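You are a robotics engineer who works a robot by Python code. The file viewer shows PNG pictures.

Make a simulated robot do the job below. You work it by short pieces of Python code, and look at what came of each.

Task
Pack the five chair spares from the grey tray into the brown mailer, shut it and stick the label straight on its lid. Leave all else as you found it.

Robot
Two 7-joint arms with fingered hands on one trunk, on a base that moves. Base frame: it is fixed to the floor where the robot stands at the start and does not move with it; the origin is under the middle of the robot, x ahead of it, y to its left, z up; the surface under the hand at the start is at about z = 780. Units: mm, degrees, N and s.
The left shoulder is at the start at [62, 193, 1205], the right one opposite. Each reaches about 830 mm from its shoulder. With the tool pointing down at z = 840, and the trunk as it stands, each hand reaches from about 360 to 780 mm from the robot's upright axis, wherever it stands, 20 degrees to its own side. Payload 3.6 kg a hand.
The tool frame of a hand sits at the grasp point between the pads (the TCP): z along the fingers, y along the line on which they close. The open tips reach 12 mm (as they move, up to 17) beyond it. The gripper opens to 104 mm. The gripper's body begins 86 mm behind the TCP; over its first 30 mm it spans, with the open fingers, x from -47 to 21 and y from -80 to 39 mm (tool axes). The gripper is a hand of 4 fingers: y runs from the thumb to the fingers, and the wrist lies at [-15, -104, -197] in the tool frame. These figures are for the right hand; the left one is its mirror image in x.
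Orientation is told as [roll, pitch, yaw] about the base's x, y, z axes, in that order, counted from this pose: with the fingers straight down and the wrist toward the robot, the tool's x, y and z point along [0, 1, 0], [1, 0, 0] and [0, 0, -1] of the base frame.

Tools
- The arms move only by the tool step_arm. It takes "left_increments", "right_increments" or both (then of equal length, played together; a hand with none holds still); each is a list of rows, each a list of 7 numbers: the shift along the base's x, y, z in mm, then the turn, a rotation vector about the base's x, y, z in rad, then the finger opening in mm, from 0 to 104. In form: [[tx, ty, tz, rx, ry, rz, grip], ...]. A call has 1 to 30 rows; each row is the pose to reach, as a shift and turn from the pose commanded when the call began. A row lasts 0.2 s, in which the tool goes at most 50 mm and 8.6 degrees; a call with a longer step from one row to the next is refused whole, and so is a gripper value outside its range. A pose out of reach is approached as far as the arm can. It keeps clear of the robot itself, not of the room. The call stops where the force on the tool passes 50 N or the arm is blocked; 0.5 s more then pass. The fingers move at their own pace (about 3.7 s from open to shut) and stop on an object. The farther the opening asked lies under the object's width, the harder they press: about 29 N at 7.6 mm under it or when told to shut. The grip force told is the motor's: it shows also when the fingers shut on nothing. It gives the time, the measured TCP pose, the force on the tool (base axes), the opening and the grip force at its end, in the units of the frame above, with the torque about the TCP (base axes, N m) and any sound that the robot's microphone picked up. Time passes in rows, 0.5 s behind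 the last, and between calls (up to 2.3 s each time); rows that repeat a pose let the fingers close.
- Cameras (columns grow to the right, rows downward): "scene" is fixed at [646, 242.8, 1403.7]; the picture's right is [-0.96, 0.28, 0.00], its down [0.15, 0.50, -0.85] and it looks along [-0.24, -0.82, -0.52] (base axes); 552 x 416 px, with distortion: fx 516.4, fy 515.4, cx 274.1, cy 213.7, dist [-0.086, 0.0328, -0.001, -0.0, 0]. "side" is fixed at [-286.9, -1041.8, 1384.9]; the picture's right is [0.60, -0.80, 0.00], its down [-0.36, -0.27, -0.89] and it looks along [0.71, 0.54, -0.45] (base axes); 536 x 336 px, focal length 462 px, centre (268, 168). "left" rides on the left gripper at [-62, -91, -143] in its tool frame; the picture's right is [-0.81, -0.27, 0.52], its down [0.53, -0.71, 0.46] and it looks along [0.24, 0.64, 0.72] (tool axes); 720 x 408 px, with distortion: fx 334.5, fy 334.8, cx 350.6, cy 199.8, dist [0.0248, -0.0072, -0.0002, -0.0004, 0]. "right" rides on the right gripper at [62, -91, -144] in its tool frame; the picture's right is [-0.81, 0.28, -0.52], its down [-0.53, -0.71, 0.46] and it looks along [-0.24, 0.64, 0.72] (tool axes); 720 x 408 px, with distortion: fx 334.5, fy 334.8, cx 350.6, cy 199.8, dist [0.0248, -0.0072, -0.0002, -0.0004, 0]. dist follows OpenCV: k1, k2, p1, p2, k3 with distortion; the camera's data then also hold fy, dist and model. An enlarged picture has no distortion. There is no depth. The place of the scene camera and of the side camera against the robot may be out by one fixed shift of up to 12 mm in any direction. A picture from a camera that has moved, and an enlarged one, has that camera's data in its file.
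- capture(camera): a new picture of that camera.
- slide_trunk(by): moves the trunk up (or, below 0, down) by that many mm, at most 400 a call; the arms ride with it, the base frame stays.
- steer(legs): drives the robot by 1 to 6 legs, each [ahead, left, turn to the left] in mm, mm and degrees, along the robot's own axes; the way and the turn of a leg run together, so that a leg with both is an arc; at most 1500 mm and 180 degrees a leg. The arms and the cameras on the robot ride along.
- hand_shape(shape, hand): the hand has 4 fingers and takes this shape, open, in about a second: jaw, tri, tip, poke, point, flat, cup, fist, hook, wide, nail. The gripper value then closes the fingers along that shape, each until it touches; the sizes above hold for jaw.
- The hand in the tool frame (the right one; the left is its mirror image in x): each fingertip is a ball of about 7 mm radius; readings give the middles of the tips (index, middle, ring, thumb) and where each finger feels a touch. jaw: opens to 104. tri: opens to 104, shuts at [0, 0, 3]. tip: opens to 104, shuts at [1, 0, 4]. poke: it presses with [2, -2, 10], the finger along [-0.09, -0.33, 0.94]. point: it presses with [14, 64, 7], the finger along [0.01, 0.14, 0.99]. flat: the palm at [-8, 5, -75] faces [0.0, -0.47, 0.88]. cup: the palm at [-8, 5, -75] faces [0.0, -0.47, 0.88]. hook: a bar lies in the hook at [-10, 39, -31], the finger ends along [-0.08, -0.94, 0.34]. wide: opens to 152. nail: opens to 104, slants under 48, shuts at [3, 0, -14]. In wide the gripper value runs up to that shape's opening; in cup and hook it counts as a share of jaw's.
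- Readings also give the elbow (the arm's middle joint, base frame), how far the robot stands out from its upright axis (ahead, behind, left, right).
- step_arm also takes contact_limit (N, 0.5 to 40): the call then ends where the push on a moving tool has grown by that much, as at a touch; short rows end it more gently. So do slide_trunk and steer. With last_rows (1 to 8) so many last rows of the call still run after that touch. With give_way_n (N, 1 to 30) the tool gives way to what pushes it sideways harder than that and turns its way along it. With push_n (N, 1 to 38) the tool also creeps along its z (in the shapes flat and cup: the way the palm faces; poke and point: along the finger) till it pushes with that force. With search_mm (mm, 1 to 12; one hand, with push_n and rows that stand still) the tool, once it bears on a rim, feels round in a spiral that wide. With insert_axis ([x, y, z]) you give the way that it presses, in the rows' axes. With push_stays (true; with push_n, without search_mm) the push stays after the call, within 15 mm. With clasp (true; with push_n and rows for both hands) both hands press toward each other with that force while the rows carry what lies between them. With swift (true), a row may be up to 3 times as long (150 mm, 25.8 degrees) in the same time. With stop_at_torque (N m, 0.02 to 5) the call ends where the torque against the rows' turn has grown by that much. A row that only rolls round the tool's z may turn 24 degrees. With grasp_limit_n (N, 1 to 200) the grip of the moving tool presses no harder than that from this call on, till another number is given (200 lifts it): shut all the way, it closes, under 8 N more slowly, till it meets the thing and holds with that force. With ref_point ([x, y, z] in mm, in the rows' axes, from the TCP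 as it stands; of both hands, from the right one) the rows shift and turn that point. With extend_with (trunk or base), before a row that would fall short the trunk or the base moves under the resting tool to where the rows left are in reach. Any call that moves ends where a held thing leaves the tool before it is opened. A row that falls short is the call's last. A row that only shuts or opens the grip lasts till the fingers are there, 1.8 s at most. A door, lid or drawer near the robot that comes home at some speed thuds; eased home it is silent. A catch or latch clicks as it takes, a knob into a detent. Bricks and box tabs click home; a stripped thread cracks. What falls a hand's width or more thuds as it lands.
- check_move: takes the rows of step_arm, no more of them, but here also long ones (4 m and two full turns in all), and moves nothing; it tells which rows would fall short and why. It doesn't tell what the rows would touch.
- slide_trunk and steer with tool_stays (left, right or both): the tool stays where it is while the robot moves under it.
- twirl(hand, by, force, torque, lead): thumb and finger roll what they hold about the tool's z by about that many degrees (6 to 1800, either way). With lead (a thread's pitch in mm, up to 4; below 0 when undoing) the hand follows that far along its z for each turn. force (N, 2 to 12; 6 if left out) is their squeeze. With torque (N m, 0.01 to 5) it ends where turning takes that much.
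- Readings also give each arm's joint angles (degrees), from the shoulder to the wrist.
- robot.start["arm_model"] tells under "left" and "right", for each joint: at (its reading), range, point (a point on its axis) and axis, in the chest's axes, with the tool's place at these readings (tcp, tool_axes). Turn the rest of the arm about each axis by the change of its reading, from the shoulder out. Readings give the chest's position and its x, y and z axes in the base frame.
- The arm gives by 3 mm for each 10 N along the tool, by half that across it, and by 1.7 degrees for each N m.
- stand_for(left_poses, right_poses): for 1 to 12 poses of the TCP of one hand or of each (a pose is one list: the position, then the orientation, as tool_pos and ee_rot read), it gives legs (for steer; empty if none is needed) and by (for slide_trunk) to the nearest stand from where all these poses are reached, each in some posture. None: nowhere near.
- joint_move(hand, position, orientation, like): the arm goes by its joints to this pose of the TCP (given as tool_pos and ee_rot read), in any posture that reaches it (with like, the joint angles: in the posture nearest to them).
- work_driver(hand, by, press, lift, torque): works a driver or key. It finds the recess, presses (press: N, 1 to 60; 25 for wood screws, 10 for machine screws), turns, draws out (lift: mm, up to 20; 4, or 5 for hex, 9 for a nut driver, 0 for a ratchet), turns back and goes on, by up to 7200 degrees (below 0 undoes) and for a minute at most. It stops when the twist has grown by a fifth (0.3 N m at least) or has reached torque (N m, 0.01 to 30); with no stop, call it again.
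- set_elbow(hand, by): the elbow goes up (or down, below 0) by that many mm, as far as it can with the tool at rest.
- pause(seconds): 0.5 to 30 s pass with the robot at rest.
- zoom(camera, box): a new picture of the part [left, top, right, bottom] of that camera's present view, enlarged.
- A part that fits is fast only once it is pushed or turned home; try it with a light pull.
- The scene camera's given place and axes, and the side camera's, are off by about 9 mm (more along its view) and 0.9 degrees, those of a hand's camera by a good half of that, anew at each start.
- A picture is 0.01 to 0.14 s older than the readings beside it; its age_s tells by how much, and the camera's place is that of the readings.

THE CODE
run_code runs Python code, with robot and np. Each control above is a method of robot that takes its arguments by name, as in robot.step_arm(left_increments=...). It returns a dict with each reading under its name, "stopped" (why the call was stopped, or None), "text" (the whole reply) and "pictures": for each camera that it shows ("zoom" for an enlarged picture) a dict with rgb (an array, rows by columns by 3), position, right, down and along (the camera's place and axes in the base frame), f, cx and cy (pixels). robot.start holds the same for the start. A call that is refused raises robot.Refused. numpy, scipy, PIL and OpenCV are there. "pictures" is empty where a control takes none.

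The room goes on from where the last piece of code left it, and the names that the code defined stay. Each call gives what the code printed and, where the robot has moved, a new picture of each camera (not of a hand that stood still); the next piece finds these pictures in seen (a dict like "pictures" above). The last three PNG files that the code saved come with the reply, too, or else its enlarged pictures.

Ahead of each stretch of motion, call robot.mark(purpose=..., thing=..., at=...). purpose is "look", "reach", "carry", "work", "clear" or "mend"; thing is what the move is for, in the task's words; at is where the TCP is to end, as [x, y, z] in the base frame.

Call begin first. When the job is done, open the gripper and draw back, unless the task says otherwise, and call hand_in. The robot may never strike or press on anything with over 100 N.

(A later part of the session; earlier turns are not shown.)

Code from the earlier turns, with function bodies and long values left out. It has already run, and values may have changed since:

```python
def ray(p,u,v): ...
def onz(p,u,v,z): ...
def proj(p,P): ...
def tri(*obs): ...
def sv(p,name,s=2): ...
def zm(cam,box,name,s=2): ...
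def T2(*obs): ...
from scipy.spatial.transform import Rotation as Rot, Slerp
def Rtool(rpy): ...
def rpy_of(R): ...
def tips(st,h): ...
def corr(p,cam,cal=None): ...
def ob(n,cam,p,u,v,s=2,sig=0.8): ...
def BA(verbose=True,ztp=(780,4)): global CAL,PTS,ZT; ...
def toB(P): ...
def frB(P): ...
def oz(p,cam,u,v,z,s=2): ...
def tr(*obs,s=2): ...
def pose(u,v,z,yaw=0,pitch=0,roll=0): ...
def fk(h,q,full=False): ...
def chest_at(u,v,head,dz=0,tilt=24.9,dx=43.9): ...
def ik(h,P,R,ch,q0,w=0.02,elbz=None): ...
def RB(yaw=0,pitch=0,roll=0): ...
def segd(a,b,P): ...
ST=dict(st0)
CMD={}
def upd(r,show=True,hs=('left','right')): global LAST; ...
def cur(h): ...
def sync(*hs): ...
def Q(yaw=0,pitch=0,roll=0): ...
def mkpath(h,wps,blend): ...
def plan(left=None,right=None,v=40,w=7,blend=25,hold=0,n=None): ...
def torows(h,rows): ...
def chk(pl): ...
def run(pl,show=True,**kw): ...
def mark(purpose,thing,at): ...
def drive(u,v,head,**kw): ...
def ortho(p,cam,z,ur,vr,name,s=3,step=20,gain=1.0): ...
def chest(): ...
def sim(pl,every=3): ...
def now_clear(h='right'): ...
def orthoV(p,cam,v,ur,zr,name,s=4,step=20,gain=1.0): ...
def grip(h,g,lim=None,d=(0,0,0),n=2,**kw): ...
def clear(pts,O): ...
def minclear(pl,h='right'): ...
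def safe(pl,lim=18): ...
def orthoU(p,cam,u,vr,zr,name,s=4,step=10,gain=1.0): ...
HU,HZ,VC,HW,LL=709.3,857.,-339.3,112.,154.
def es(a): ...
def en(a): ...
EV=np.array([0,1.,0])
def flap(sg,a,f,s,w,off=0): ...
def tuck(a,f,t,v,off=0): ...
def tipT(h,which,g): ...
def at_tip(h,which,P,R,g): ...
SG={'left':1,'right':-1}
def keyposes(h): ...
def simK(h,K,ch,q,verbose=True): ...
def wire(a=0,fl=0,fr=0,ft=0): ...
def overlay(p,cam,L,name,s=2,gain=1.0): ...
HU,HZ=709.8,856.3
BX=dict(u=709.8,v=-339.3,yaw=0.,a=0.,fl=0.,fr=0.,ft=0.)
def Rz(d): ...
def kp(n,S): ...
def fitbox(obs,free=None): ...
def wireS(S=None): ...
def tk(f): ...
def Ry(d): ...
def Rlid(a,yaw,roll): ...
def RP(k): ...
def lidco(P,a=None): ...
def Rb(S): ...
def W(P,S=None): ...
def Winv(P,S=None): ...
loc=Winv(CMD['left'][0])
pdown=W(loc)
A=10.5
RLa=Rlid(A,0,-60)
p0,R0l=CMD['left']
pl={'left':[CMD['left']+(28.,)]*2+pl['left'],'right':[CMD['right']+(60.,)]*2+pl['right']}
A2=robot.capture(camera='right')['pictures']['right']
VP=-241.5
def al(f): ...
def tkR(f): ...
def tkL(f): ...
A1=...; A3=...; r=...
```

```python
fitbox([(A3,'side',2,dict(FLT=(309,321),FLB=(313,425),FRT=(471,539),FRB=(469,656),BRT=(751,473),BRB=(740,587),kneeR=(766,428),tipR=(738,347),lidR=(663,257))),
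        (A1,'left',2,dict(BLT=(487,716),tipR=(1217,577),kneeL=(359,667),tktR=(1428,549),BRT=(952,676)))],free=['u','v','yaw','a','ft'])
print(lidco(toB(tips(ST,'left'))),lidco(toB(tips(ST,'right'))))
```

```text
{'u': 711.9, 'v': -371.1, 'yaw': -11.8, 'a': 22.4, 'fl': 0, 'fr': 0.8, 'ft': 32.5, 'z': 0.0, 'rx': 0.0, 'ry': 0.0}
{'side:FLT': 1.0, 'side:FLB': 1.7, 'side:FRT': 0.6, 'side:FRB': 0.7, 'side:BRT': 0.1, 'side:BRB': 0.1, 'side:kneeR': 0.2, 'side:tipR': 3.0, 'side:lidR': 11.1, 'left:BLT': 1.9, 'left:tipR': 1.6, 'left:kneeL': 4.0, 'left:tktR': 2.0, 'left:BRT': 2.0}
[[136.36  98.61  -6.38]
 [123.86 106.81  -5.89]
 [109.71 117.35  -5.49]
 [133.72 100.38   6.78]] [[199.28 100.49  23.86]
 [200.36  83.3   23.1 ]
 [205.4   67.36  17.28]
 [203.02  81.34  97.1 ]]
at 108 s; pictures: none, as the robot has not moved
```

```python
sync();Y=BX['yaw']
cL=lidco(CMD['left'][0]);print(cL)
slR=Slerp([0,1],Rot.from_matrix([CMD['right'][1],Q(Y+8,-22,-3)]))
def step(f):
    k=(f-32.5)/(103-32.5);a=22.4-8.4*np.clip((k-.1)/.8,0,1)
    L=(W(np.array([HU,VC,HZ])+cL[0]*es(a)+cL[1]*EV+(cL[2]+3*k)*en(a)),Rlid(a-5.6*(1-k),1.3*(1-k),-60),0.)
    return L,at_tip('right','i',W(tuck(a,f,51-5*k,VC+100,4.2)),slR(k).as_matrix(),60)
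print(step(32.5)[1][0],CMD['right'][0])
fs=[38,47,57,67,77,86,94,100,103,103,103]
pl={'left':[step(f)[0] for f in fs],'right':[step(f)[1] for f in fs]}
if 'every row' in chk(pl)['text']:
    r=run(pl)
    BX.update(a=14,ft=103);print(lidco(toB(tips(ST,'left'))),lidco(toB(tips(ST,'right'))),r['left_moment'])
    A1=robot.capture(camera='left')['pictures']['left'];overlay(A1,'left',wireS(),'z1.png',2,1.5)
    A3=zm('side',[225,100,385,265],'z3.png',2);overlay(A3,'side',wireS(),'z3.png')
```

```text
[134.06 104.09  -3.52]
[ 600.18 -257.84 1022.52] [ 599.6  -257.33 1022.5 ]
11 rows: every row is in reach
left fingertips at the last pose, as now bent (base frame): [[576.0, -487.0, 992.0], [584.0, -483.0, 979.0], [593.0, -476.0, 965.0], [568.0, -479.0, 984.0]]
right fingertips at the last pose, as now bent (base frame): [[532.0, -461.0, 986.0], [524.0, -476.0, 986.0], [518.0, -491.0, 992.0], [465.0, -438.0, 960.0]]
left [ 705.7 -263.   987. ] [-60.3 -13.8 -11.3] F [0.8 0.7 0.7] w 0.0 g 17.6 elb [345. -65. 959.] q [ 53.  18.  -3.  85.  80. -66.   4.]
right [ 617.6 -259.3  978.3] [ -3.  -21.7  -4.1] F [-1.6 -0.3  4.1] w 58.7 g 0.2 elb [ 490. -539. 1161.] q [ 107.    4.  -99.  106.   24. -104.  104.]
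  > left_mean force: [0.71, -0.83, 0.1]
  > left_touch: [[-5.9, -0.4, 4.2], [9.9, -1.3, 3.8], [28.3, -1.0, -0.3], [-0.1, -4.3, 3.0]]
  > right_mean force: [-1.37, 0.72, 4.46]
  > right_touch: [[9.9, 39.6, 12.4], [-15.2, 34.0, 11.9], -, -]
  > left joints allow a turn about the tool's z of: [70.0, -150.0]
  > right joints allow a turn about the tool's z of: [80.0, -90.0]
[[137.39  97.98  -7.06]
 [123.09 106.42  -8.45]
 [109.23 118.85  -8.2 ]
 [133.28 102.12   4.18]] [[147.3  100.75  45.41]
 [146.81  83.19  46.26]
 [152.7   67.11  41.15]
 [138.83  84.82 119.03]] [-0.06, -0.07, -0.08]
at 110 s; pictures: scene, right, left, side, z1.png, z3.png
```

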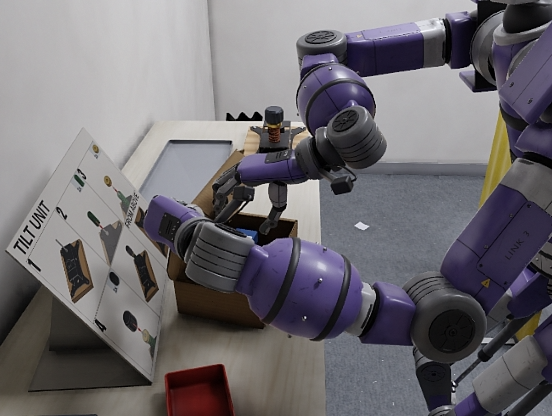

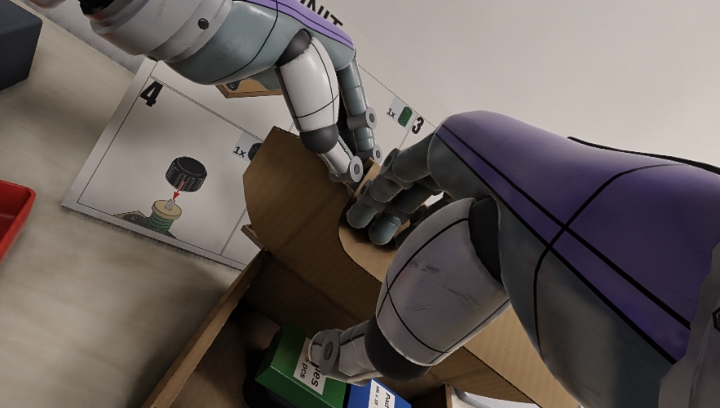

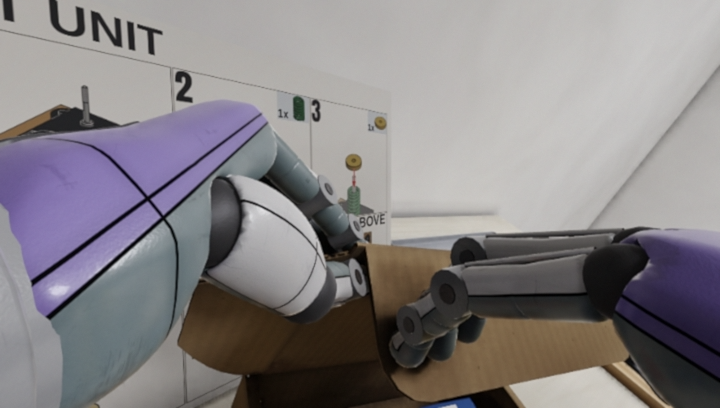

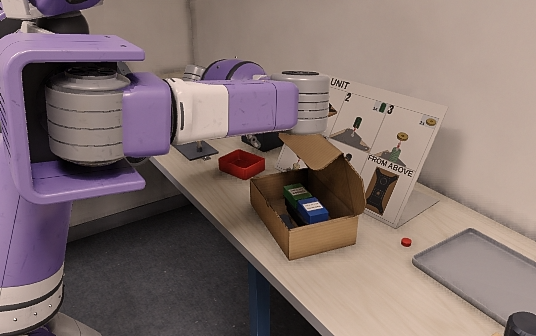

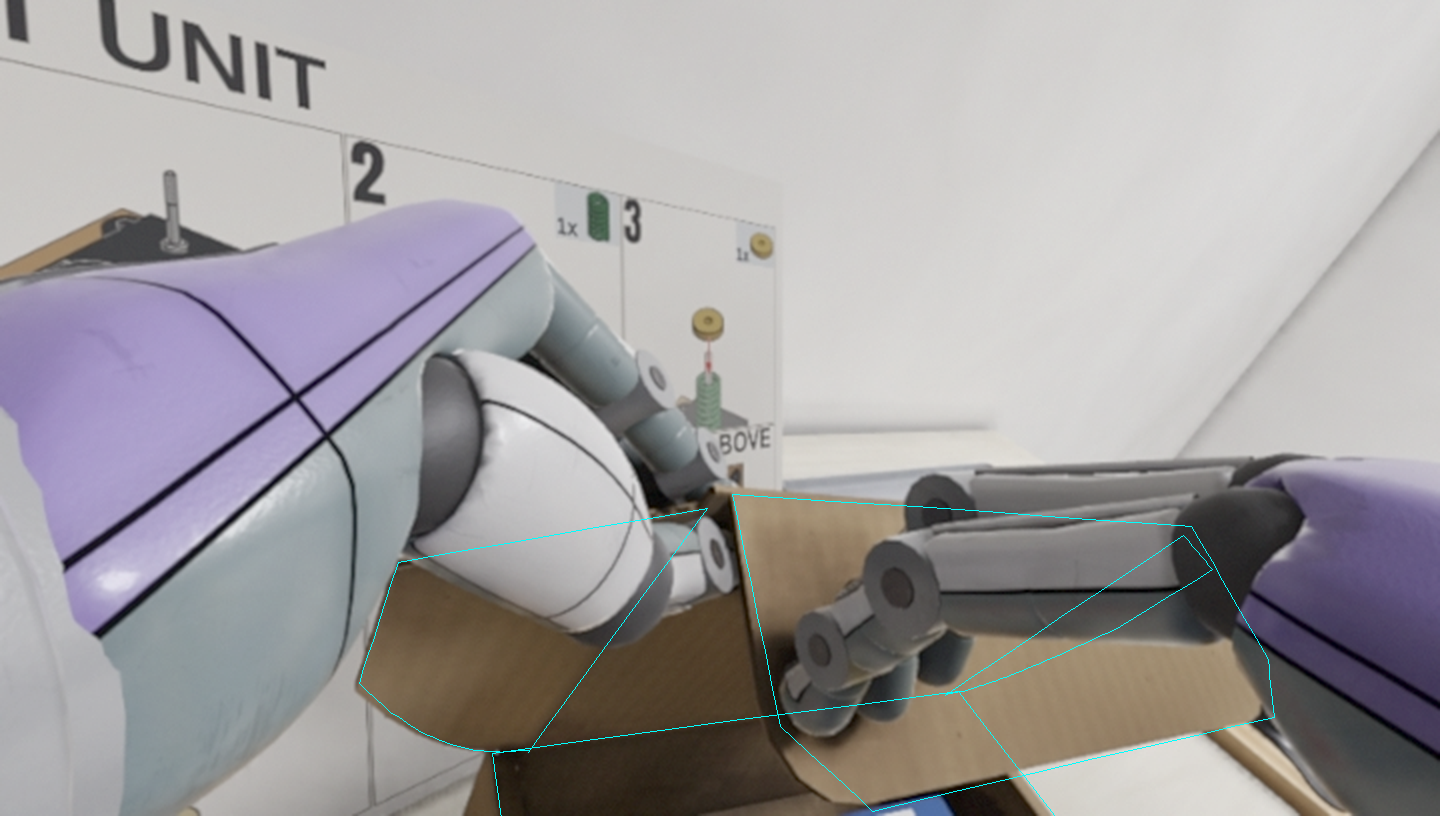

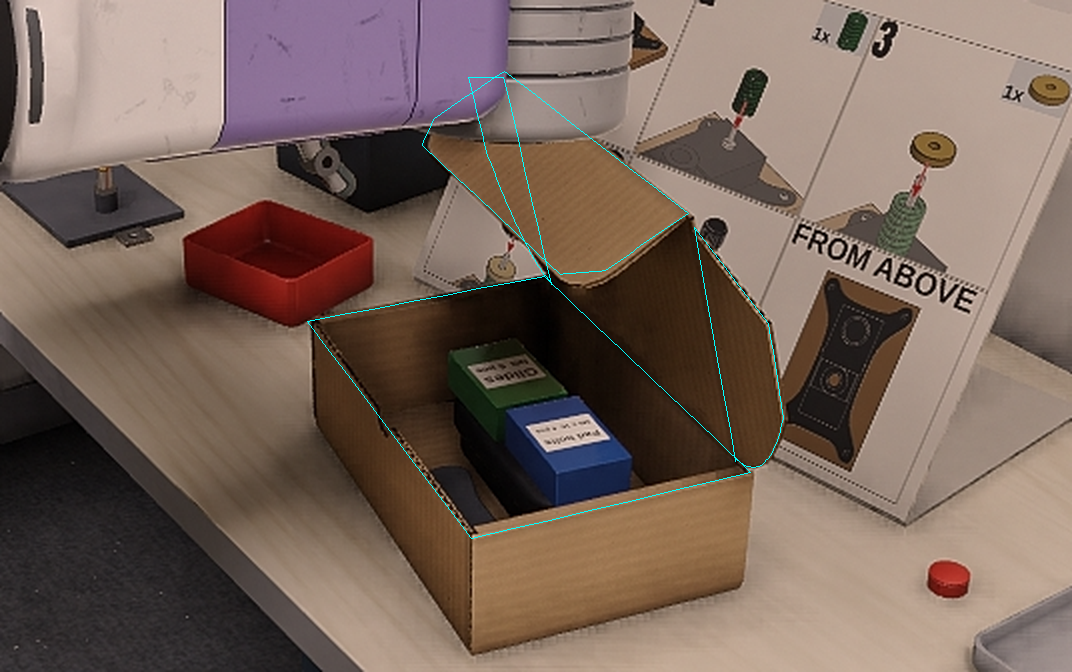

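```python
sync('right');Y=BX['yaw']
p0=CMD['right'][0]
wr=[(p0+[-8,0,22],Q(Y+8,-19,0),60),(p0+[2,-25,72],Q(Y+4,-10,10),44)]
mark('reach','right side flap of the mailer lid',W(flap(-1,12,0,104,42)))
r=run(plan(right=wr,v=22,blend=10));upd(r,hs=['left'])
BX.update(ft=90)
A1=robot.capture(camera='left')['pictures']['left'];overlay(A1,'left',wireS(),'z1.png',2,1.5)
A3=zm('side',[225,100,385,265],'z3.png',2);overlay(A3,'side',wireS(),'z3.png')
```

```text
right [ 621.1 -285.2 1049.7] [10.  -9.6 -7.6] F [-0.1  0.5 -0.7] w 43.6 g 0.0 elb [ 486. -603. 1182.] q [109.  16. -82. 113.  40. -98. 100.]
  > left_touch: [[-4.9, 0.5, 4.3], [10.2, -1.1, 3.1], [27.1, -1.5, -0.9], [-0.5, -3.5, 2.8]]
  > right joints allow a turn about the tool's z of: [80.0, -240.0]
left [ 705.  -262.3  988.1] [-60.2 -13.8 -11.2] F [0.7 0.6 0.1] w 0.0 g 18.2 elb [345. -68. 958.] q [ 53.  18.  -3.  85.  80. -66.   4.]
  > left_touch: [[-4.9, 0.5, 4.3], [10.2, -1.1, 3.1], [27.1, -1.5, -0.9], [-0.5, -3.5, 2.8]]
  > right joints allow a turn about the tool's z of: [80.0, -240.0]
at 112 s; pictures: scene, right, side, z1.png, z3.png
```

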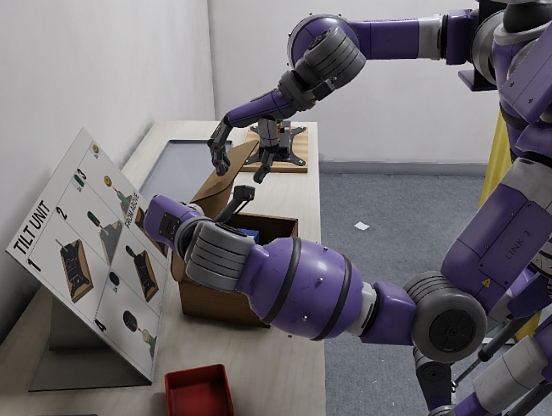

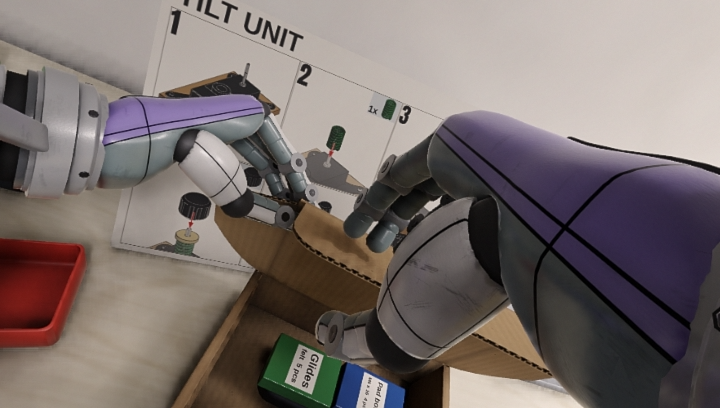

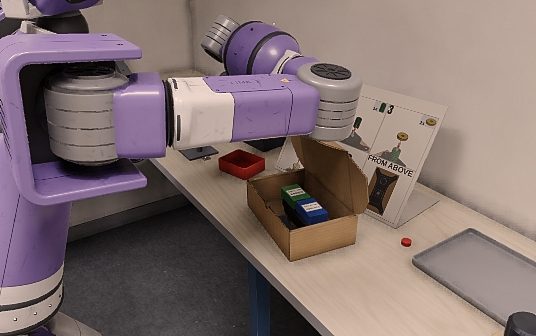

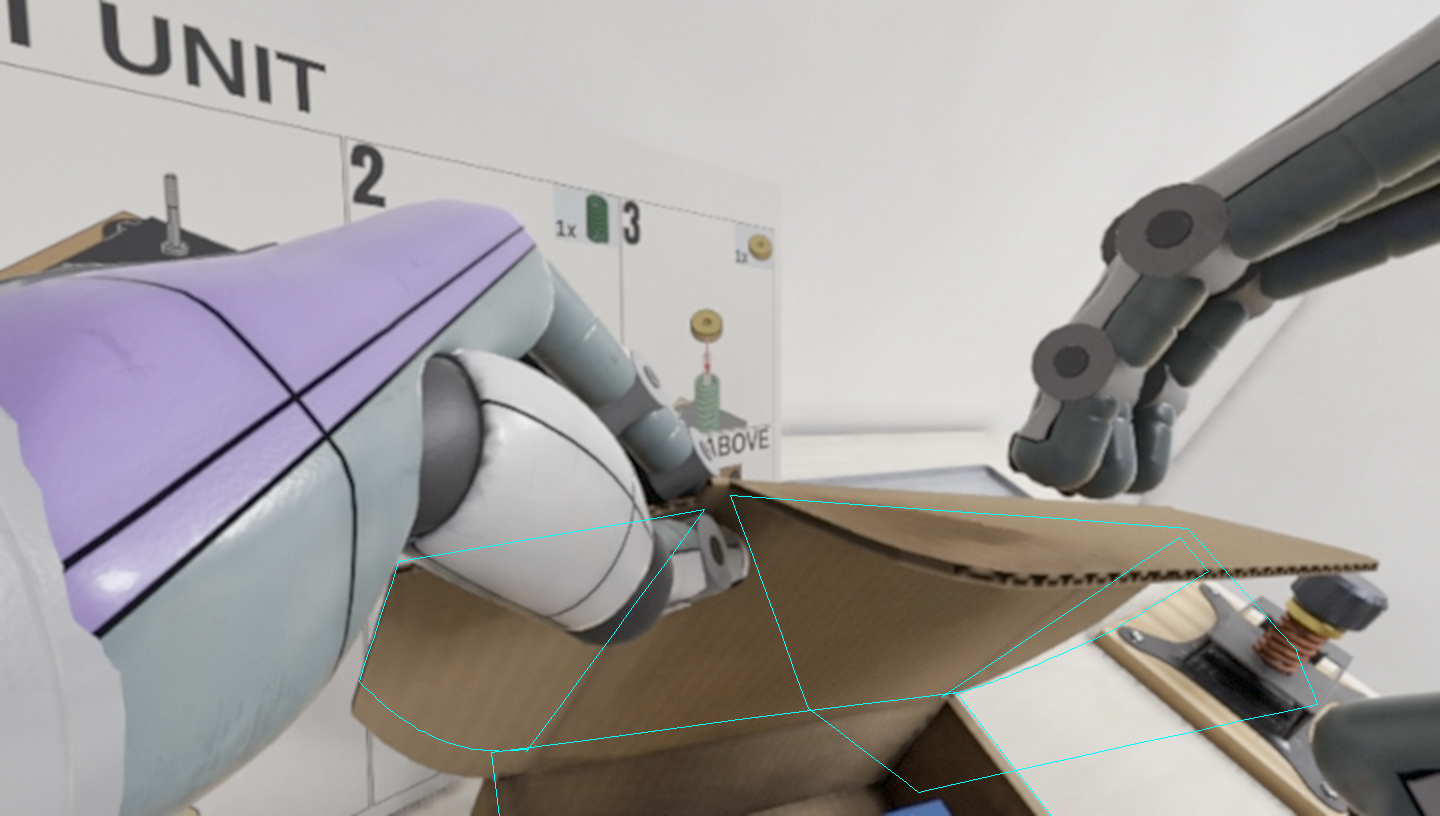

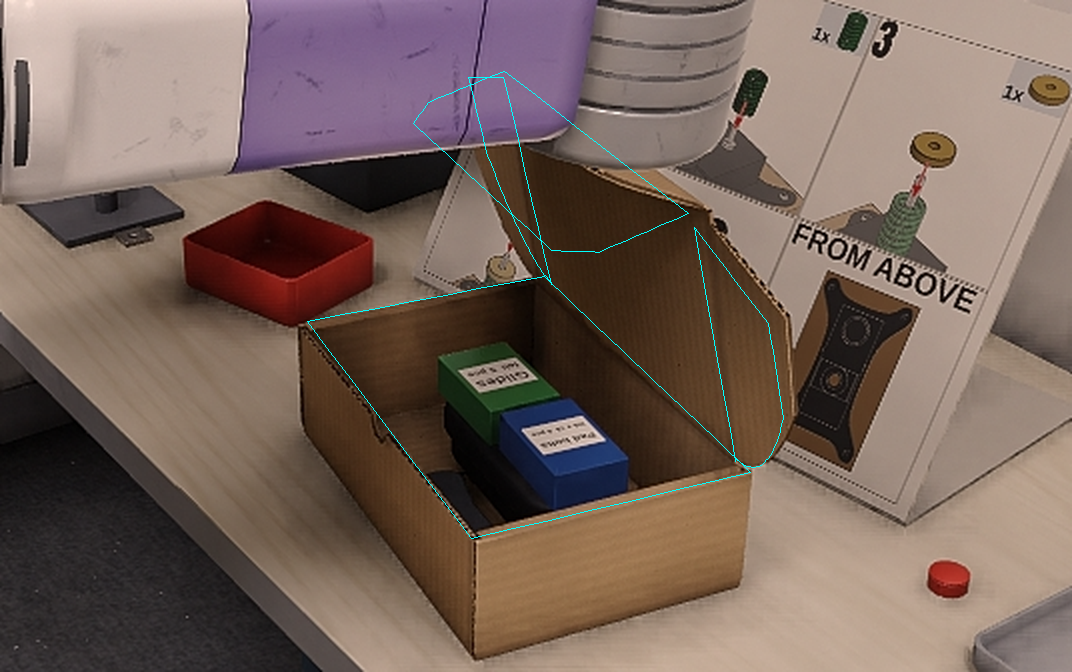

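```python
BX['ft']=55
fitbox([(A3,'side',2,dict(FLT=(299,326),FLB=(302,426),FRT=(478,542),FRB=(476,659),BRT=(751,472),BRB=(740,585),kneeR=(796,413),tipR=(789,317),lidR=(711,210))),
        (A1,'left',2,dict(BLT=(486,777),kneeL=(352,709),tktR=(1374,566),BRT=(958,695),lidL=(716,481)))],free=['u','v','yaw','a','ft'])
print(lidco(toB(tips(ST,'left'))))
```

```text
{'u': 708.7, 'v': -368.6, 'yaw': -9.7, 'a': 10.0, 'fl': 0, 'fr': 0.8, 'ft': 56.2, 'z': 0.0, 'rx': 0.0, 'ry': 0.0}
{'side:FLT': 1.4, 'side:FLB': 2.7, 'side:FRT': 0.4, 'side:FRB': 0.8, 'side:BRT': 0.7, 'side:BRB': 0.2, 'side:kneeR': 0.4, 'side:tipR': 1.0, 'side:lidR': 0.8, 'left:BLT': 1.3, 'left:kneeL': 3.3, 'left:tktR': 1.2, 'left:BRT': 3.9, 'left:lidL': 0.8}
[[135.    98.7   -5.62]
 [123.28 105.91  -6.77]
 [110.28 117.97  -6.53]
 [131.89 102.15   5.82]]
at 112 s; pictures: none, as the robot has not moved
```

```python
sync();Y=BX['yaw'];A=10.3
mark('reach','side flaps of the mailer lid',W(flap(-1,A,0,100,43)))
pL,RL=CMD['left']
wl=[(pL,RL,30),(W(flap(1,A,0,120,22)),Rlid(A,0,-48),30),(W(flap(1,A,0,100,43)),Rlid(A,0,-40),30)]
wr=[([628,-425,1074],Q(Y,-10,24),30),(W(flap(-1,A,0,160,88)),Rlid(A,0,40),30),(W(flap(-1,A,0,100,43)),Rlid(A,0,40),30)]
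pl=plan(left=wl,right=wr,v=27,blend=12)
if 'every row' in chk(pl)['text']:
    r=run(pl)
    print(lidco(toB(tips(ST,'left'))),lidco(toB(tips(ST,'right'))))
    A1=robot.capture(camera='left')['pictures']['left'];overlay(A1,'left',wireS(),'z1.png',2,1.5)
    A2=robot.capture(camera='right')['pictures']['right'];overlay(A2,'right',wireS(),'z2.png',2,1.5)
```

```text
15 rows: every row is in reach
left fingertips at the last pose, as now bent (base frame): [[606.0, -446.0, 955.0], [613.0, -437.0, 946.0], [621.0, -423.0, 939.0], [598.0, -436.0, 952.0]]
right fingertips at the last pose, as now bent (base frame): [[483.0, -718.0, 959.0], [477.0, -731.0, 949.0], [472.0, -745.0, 941.0], [431.0, -695.0, 946.0]]
left [ 716.8 -210.9  955. ] [-39.9 -10.   -9.9] F [-0.5 -0.6 -0.7] w 29.9 g 0.1 elb [346. -31. 975.] q [ 55.  25.  -8.  89.  65. -67.   9.]
right [ 663.5 -518.4  951.7] [ 39.7 -10.1  -9.9] F [-0.6 -0.   0. ] w 31.7 g 0.2 elb [ 304. -822. 1127.] q [ 79.  68. -73. 116.  30. -29.  95.]
  > left joints allow a turn about the tool's z of: [80.0, -150.0]
  > right joints allow a turn about the tool's z of: [130.0, -360.0]
[[101.43 149.12 -20.94]
 [ 90.8  162.13 -20.99]
 [ 83.14 177.51 -20.56]
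 [ 97.83 154.89  23.63]] [[  98.13 -148.49  -17.98]
 [  87.31 -160.44  -19.46]
 [  79.24 -177.39  -21.13]
 [  95.25 -153.18   25.43]]
at 115 s; pictures: scene, right, left, side, z1.png, z2.png
```

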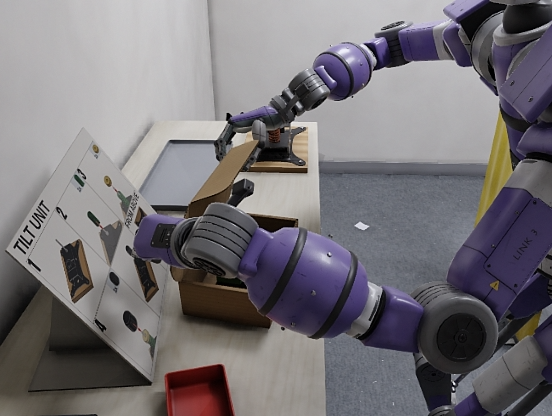

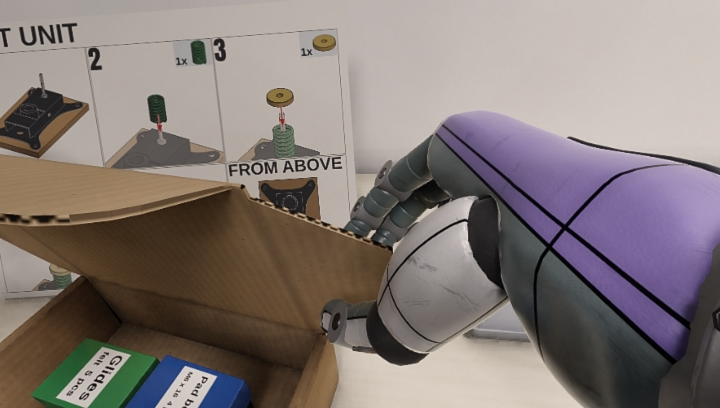

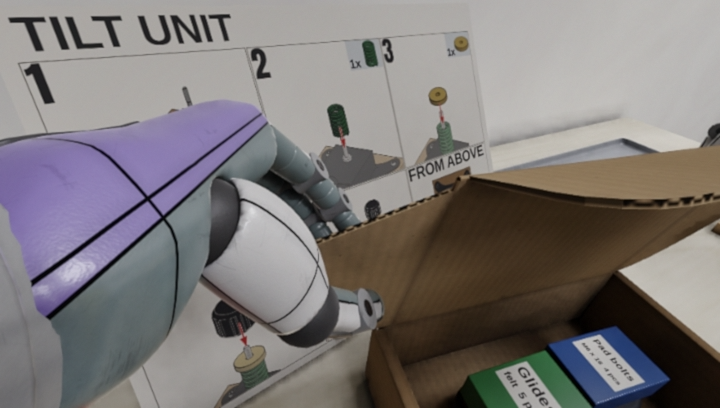

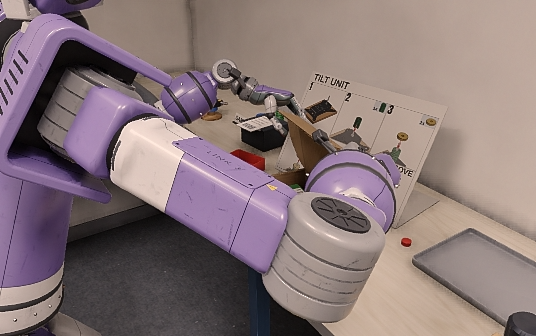

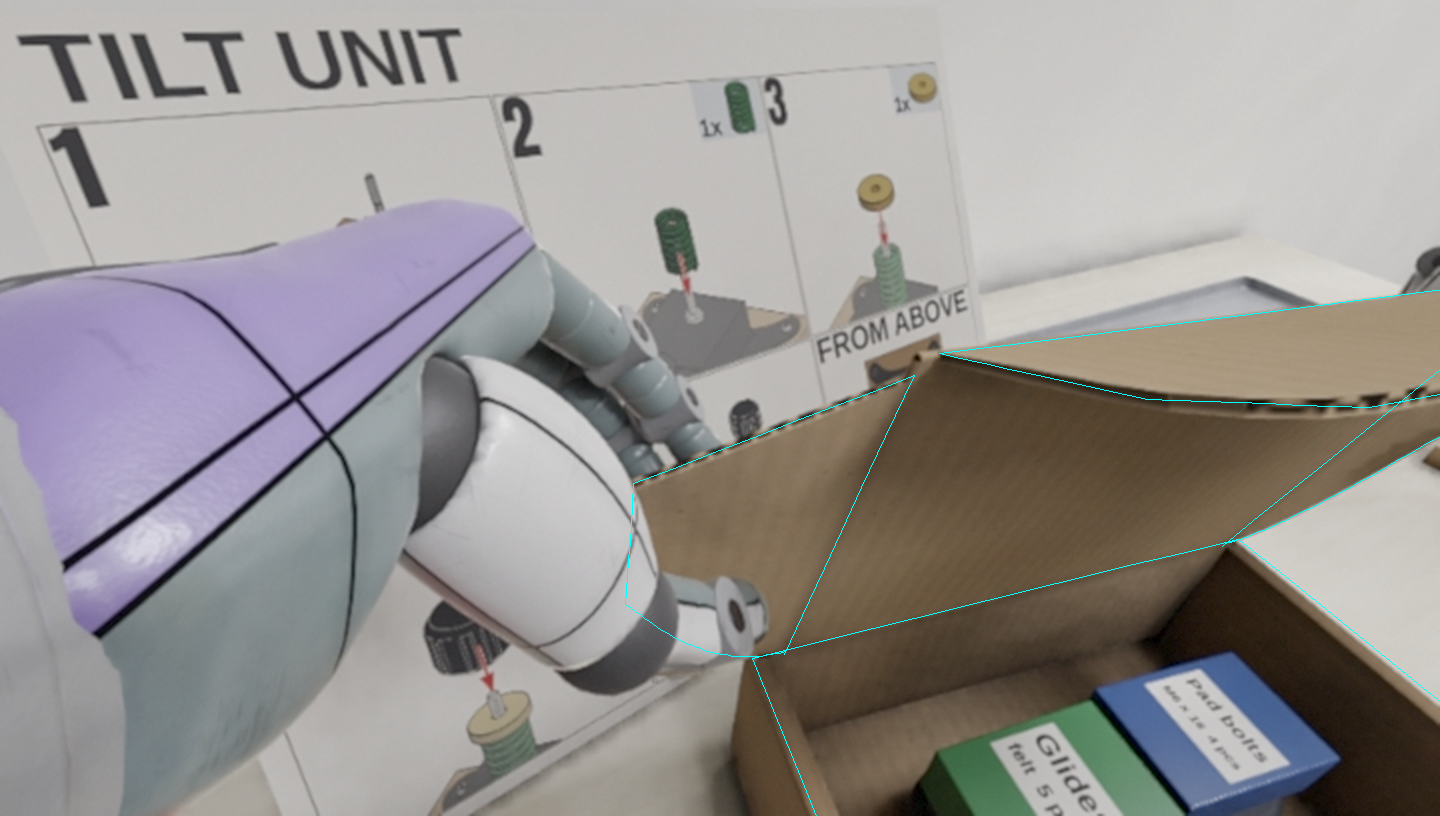

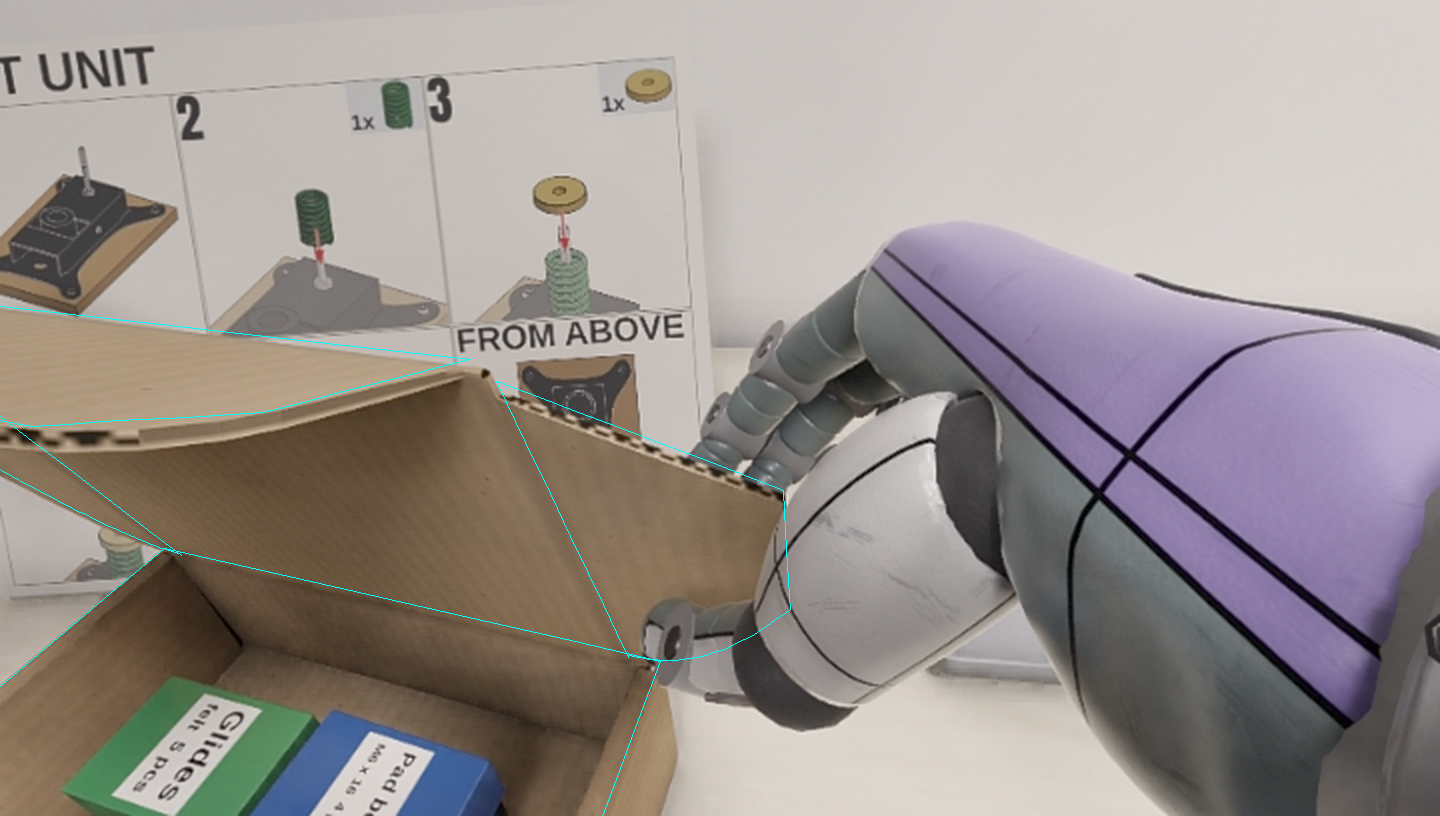

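```python
fitbox([(A1,'left',2,dict(BLT=(750,660),BRT=(1240,541),lidL=(922,354),tipL=(634,484))),(A2,'right',2,dict(lidR=(484,371),tipR=(784,496),BRT=(657,666),BLT=(162,551)))],free=['u','v','yaw','a'])
sync();A=BX['a'];W0=39.5;S0_=100
def ph2(h,f):
    sg=SG[h];y=np.interp(f,[0,8,25,45,68],[0,17,34,49,60])
    return (W(flap(sg,A,f,S0_,W0,0)-sg*EV*np.interp(f,[0,20],[0,2.0])),Rlid(A,sg*y,-sg*40),0.)
F2=[2,5,9,16,24,33,42,51,59,65,68]
def ph3(h,k):
    sg=SG[h];g=min(40,4+44*k);return at_tip(h,'i',W(flap(sg,A+3*k,68+24*min(1,1.3*k),101,33-4*k,5)),Rlid(A*(1-k),sg*(60-50*k),-sg*40),g)
def ph4(h,a):
    sg=SG[h];return at_tip(h,'i',W(flap(sg,a,92,101,29,5)),Rlid(0,sg*10,-sg*40),40)
full={h:[ph2(h,f) for f in F2]+[ph3(h,k) for k in np.linspace(.1,1,10)]+[ph4(h,a) for a in np.linspace(18,56,8)] for h in SG}
chk(full);sim(full,5)
```

```text
{'u': 707.8, 'v': -368.1, 'yaw': -9.9, 'a': 10.0, 'fl': 0, 'fr': 0.8, 'ft': 56.2, 'z': 0.0, 'rx': 0.0, 'ry': 0.0}
{'left:BLT': 0.8, 'left:BRT': 0.8, 'left:lidL': 0.8, 'left:tipL': 0.5, 'right:lidR': 1.6, 'right:tipR': 0.9, 'right:BRT': 0.8, 'right:BLT': 0.9}
29 rows: every row is in reach
left fingertips at the last pose, as now bent (base frame): [[509.0, -433.0, 888.0], [514.0, -420.0, 877.0], [519.0, -406.0, 870.0], [469.0, -413.0, 885.0]]
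right fingertips at the last pose, as now bent (base frame): [[398.0, -632.0, 890.0], [390.0, -643.0, 879.0], [381.0, -655.0, 871.0], [360.0, -608.0, 887.0]]
left 0 [ 715. -216.  955.] [ 52.  25.  -8.  93.  60. -65.  15.] 0.0 elb [335. -36. 966.] knob 767 lid 125
left 5 [ 694. -220.  951.] [ 36.   7.  -3. 117.  13. -65.  51.] 0.0 elb [ 268. -126.  909.] knob 688 lid 164
left 10 [ 677. -236.  948.] [ 30.  -9.  -7. 122. -19. -67.  65.] 0.0 elb [ 237. -216.  903.] knob 617 lid 180
left 15 [ 658. -243.  947.] [ 35.   6.  -4. 122.  15. -74.  49.] 0.0 elb [ 259. -131.  906.] knob 683 lid 179
left 20 [ 650. -238.  947.] [ 44.  17.  -1. 110.  46. -81.  30.] 0.0 elb [303. -74. 933.] knob 736 lid 158
left 25 [ 615. -232.  914.] [ 34.  17.   1. 115.  46. -78.  27.] 0.0 elb [257. -70. 918.] knob 743 lid 176
left 28 [ 602. -230.  888.] [ 30.  17.   1. 115.  46. -74.  24.] 0.0 elb [233. -71. 912.] knob 744 lid 181
right 0 [ 663. -514.  955.] [ 76.  66. -70. 118.  23. -35. 103.] 0.0 elb [ 305. -822. 1119.] knob 212 lid 198
right 5 [ 645. -502.  951.] [ 64.  50. -64. 129.  -5. -84. 134.] 0.0 elb [ 330. -771. 1045.] knob 229 lid 218
right 10 [ 634. -482.  948.] [  63.   34.  -66.  125.  -14. -110.  141.] 0.0 elb [ 361. -698.  999.] knob 228 lid 216
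right 15 [ 619. -469.  947.] [ 65.  48. -65. 133.   1. -87. 130.] 0.0 elb [ 337. -761. 1039.] knob 225 lid 229
right 20 [ 610. -471.  947.] [ 70.  62. -65. 130.  25. -55. 110.] 0.0 elb [ 311. -811. 1096.] knob 242 lid 223
right 25 [ 574. -465.  914.] [ 63.  63. -66. 133.  14. -55. 116.] 0.0 elb [ 292. -813. 1083.] knob 251 lid 246
right 28 [ 562. -463.  888.] [ 58.  62. -68. 133.   7. -53. 118.] 0.0 elb [ 284. -811. 1071.] knob 254 lid 252
at 115 s; pictures: scene, side
```

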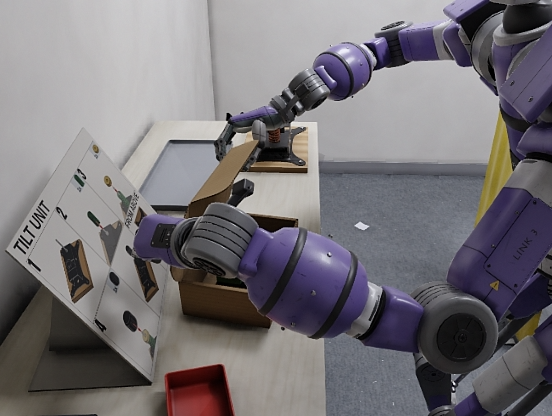

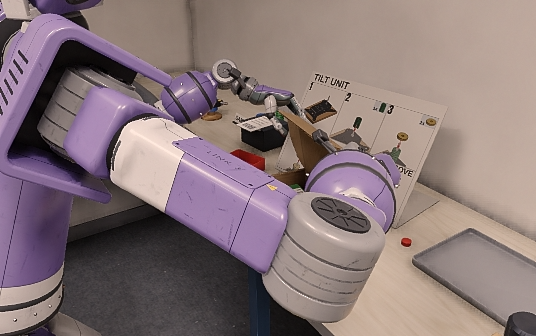

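```python
mark('work','side flaps of the mailer lid',ph2('right',68)[0])
r=run({h:[(ph2(h,0)[0]-Rb(BX)@en(A)*1.5,ph2(h,0)[1],0.)]*8 for h in SG},grasp_limit_n=24)
print(lidco(toB(tips(ST,'left'))),lidco(toB(tips(ST,'right'))))
if min(r['left_grasp_force'],r['right_grasp_force'])>12 and not r['stopped']:
    sync();OFF={h:CMD[h][0]-ph2(h,0)[0] for h in SG};print(OFF)
    r=run({h:[(ph2(h,f)[0]+OFF[h],)+ph2(h,f)[1:] for f in F2+[68,68]] for h in SG})
    BX.update(fl=68,fr=68);print(r['left_moment'],r['right_moment'])
    print(lidco(toB(tips(ST,'left'))),lidco(toB(tips(ST,'right'))))
    A1=robot.capture(camera='left')['pictures']['left'];overlay(A1,'left',wireS(),'z1.png',2,1.5)
    A2=robot.capture(camera='right')['pictures']['right'];overlay(A2,'right',wireS(),'z2.png',2,1.5)
```

```text
left [ 719.5 -217.5  954.1] [-40.  -10.2  -9.9] F [ 1.2 -0.9  0.4] w 0.0 g 23.6 elb [346. -33. 972.] q [ 55.  25.  -9.  89.  64. -66.  10.]
right [ 666.9 -515.2  956. ] [ 40.2 -10.1  -9.8] F [0.7 0.5 0.7] w 0.9 g 24.2 elb [ 307. -823. 1126.] q [ 80.  67. -73. 115.  30. -29.  95.]
  > left_mean force: [0.08, -0.13, 0.19]
  > left_touch: [[-6.0, -0.4, 3.5], [10.1, -1.2, 3.3], [28.2, -3.1, 1.1], [0.1, -4.3, 2.2]]
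  > right_mean force: [0.18, 0.12, 0.05]
  > right_touch: [[4.6, 0.1, 3.1], [-10.7, -0.1, 4.2], [-28.1, -1.9, 1.2], [-0.3, -4.2, 2.1]]
  > left joints allow a turn about the tool's z of: [80.0, -150.0]
  > right joints allow a turn about the tool's z of: [130.0, -360.0]
[[ 99.11 144.04  -6.2 ]
 [ 89.08 156.77  -6.15]
 [ 79.99 171.48  -5.  ]
 [ 97.14 148.84   6.29]] [[ 100.95 -146.07   -6.77]
 [  90.38 -157.96   -5.61]
 [  81.54 -172.74   -5.46]
 [  99.18 -150.64    6.82]]
{'left': array([ 2.82, -1.69, -0.68]), 'right': array([ 2.19, -0.87,  1.22])}
left [ 677.6 -234.7  948.8] [-48.7  -4.9  51. ] F [1.6 4.2 1.8] w 0.0 g 23.8 elb [ 258. -128.  905.] q [ 34.   7. -18. 122. -17. -73.  84.]
right [ 635.4 -485.1  950. ] [ 48.6  -5.1 -71.2] F [-1.1 -5.4  0.5] w 0.1 g 24.1 elb [ 362. -695.  999.] q [  64.   34.  -65.  125.  -14. -110.  141.]
  > left_mean force: [3.1, 3.54, 1.35]
  > left_touch: [[-8.2, -0.7, 4.3], [11.2, -3.2, 3.0], [25.2, -4.7, 0.1], [-0.3, -4.2, 1.6]]
  > right_mean force: [-2.24, -4.01, 0.38]
  > right_touch: [[8.8, 0.2, 2.9], [-11.8, -2.2, 4.2], [-26.5, -6.1, 1.5], [-0.3, -5.2, 2.0]]
  > left joints allow a turn about the tool's z of: [360.0, -70.0]
  > right joints allow a turn about the tool's z of: [60.0, -360.0]
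[0.01, -0.08, 0.1] [-0.05, -0.03, -0.04]
[[100.62 125.25  26.67]
 [ 90.11 131.42  40.8 ]
 [ 83.43 136.79  53.52]
 [ 98.78 117.11  36.86]] [[ 104.09 -127.12   25.41]
 [  89.86 -132.55   41.16]
 [  84.15 -138.53   53.7 ]
 [ 100.08 -118.68   35.89]]
at 121 s; pictures: scene, right, left, side, z1.png, z2.png
```

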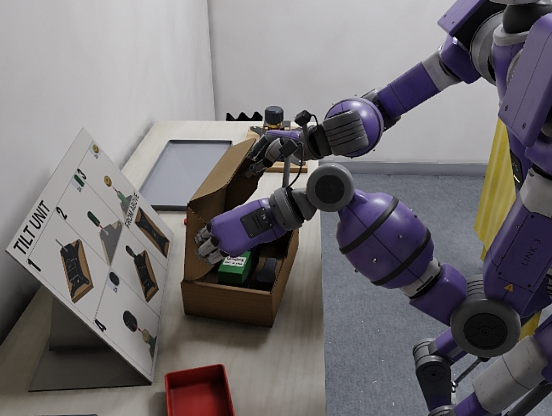

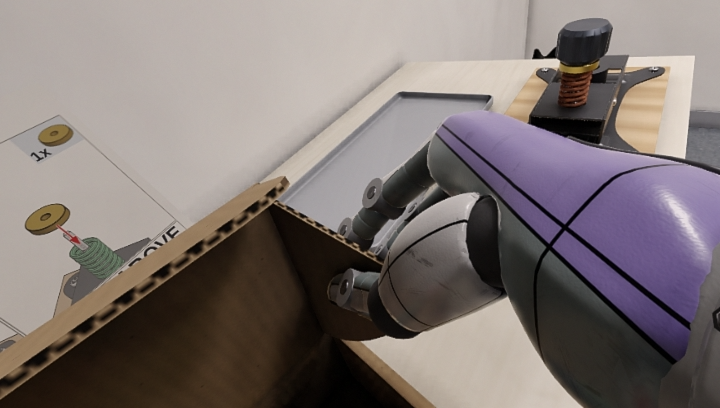

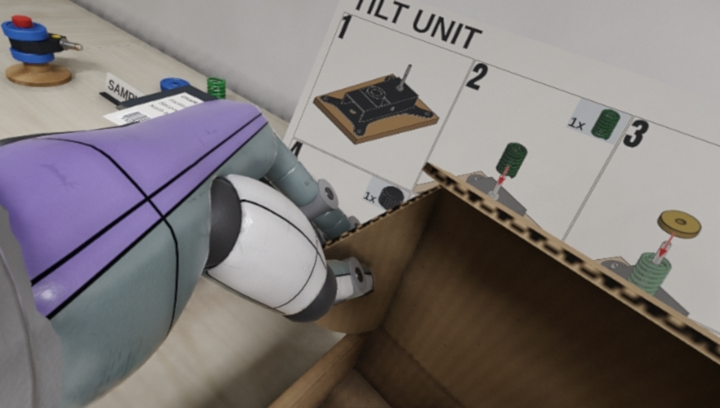

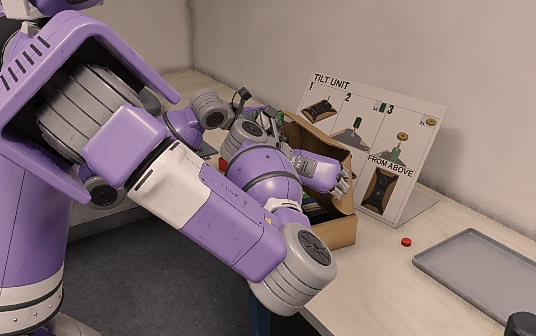

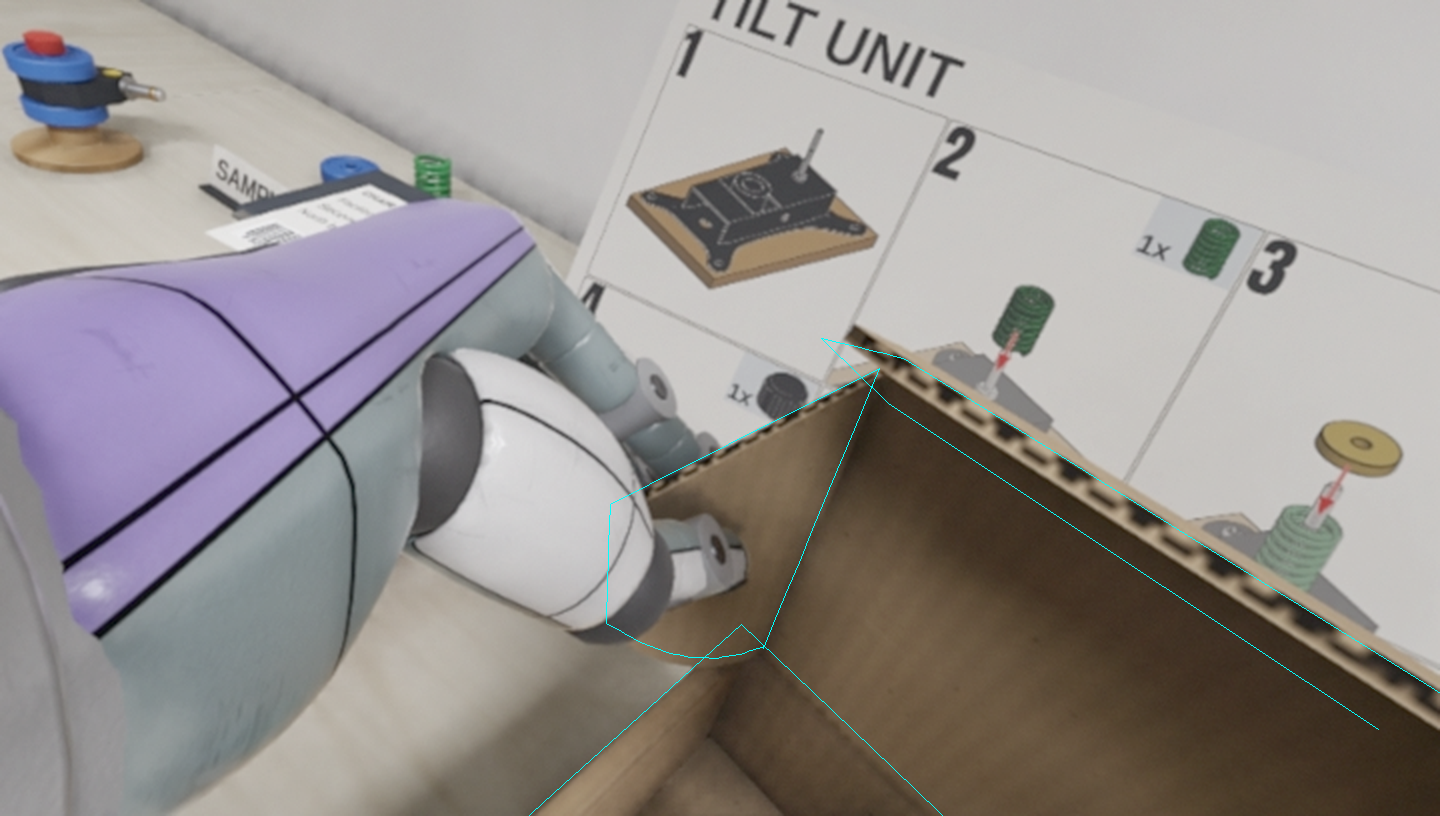

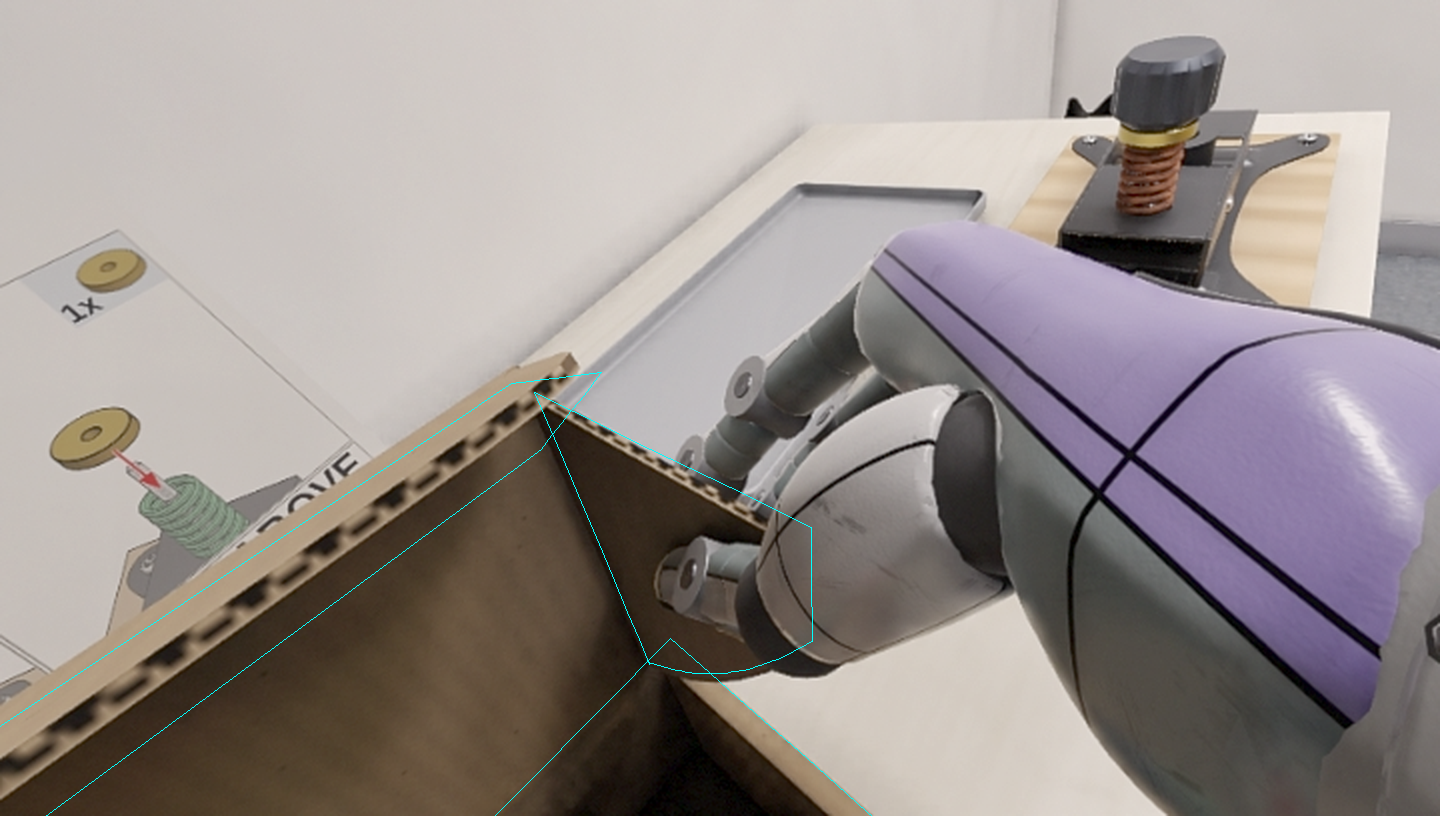

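```python
A4=zm('scene',[150,125,330,335],'z1.png',2);overlay(A4,'scene',wireS(),'z1.png',2,1.3)
A3=zm('side',[270,115,400,265],'z2.png',2);overlay(A3,'side',wireS(),'z2.png')
```

```text
at 121 s; pictures: z1.png, z2.png
```

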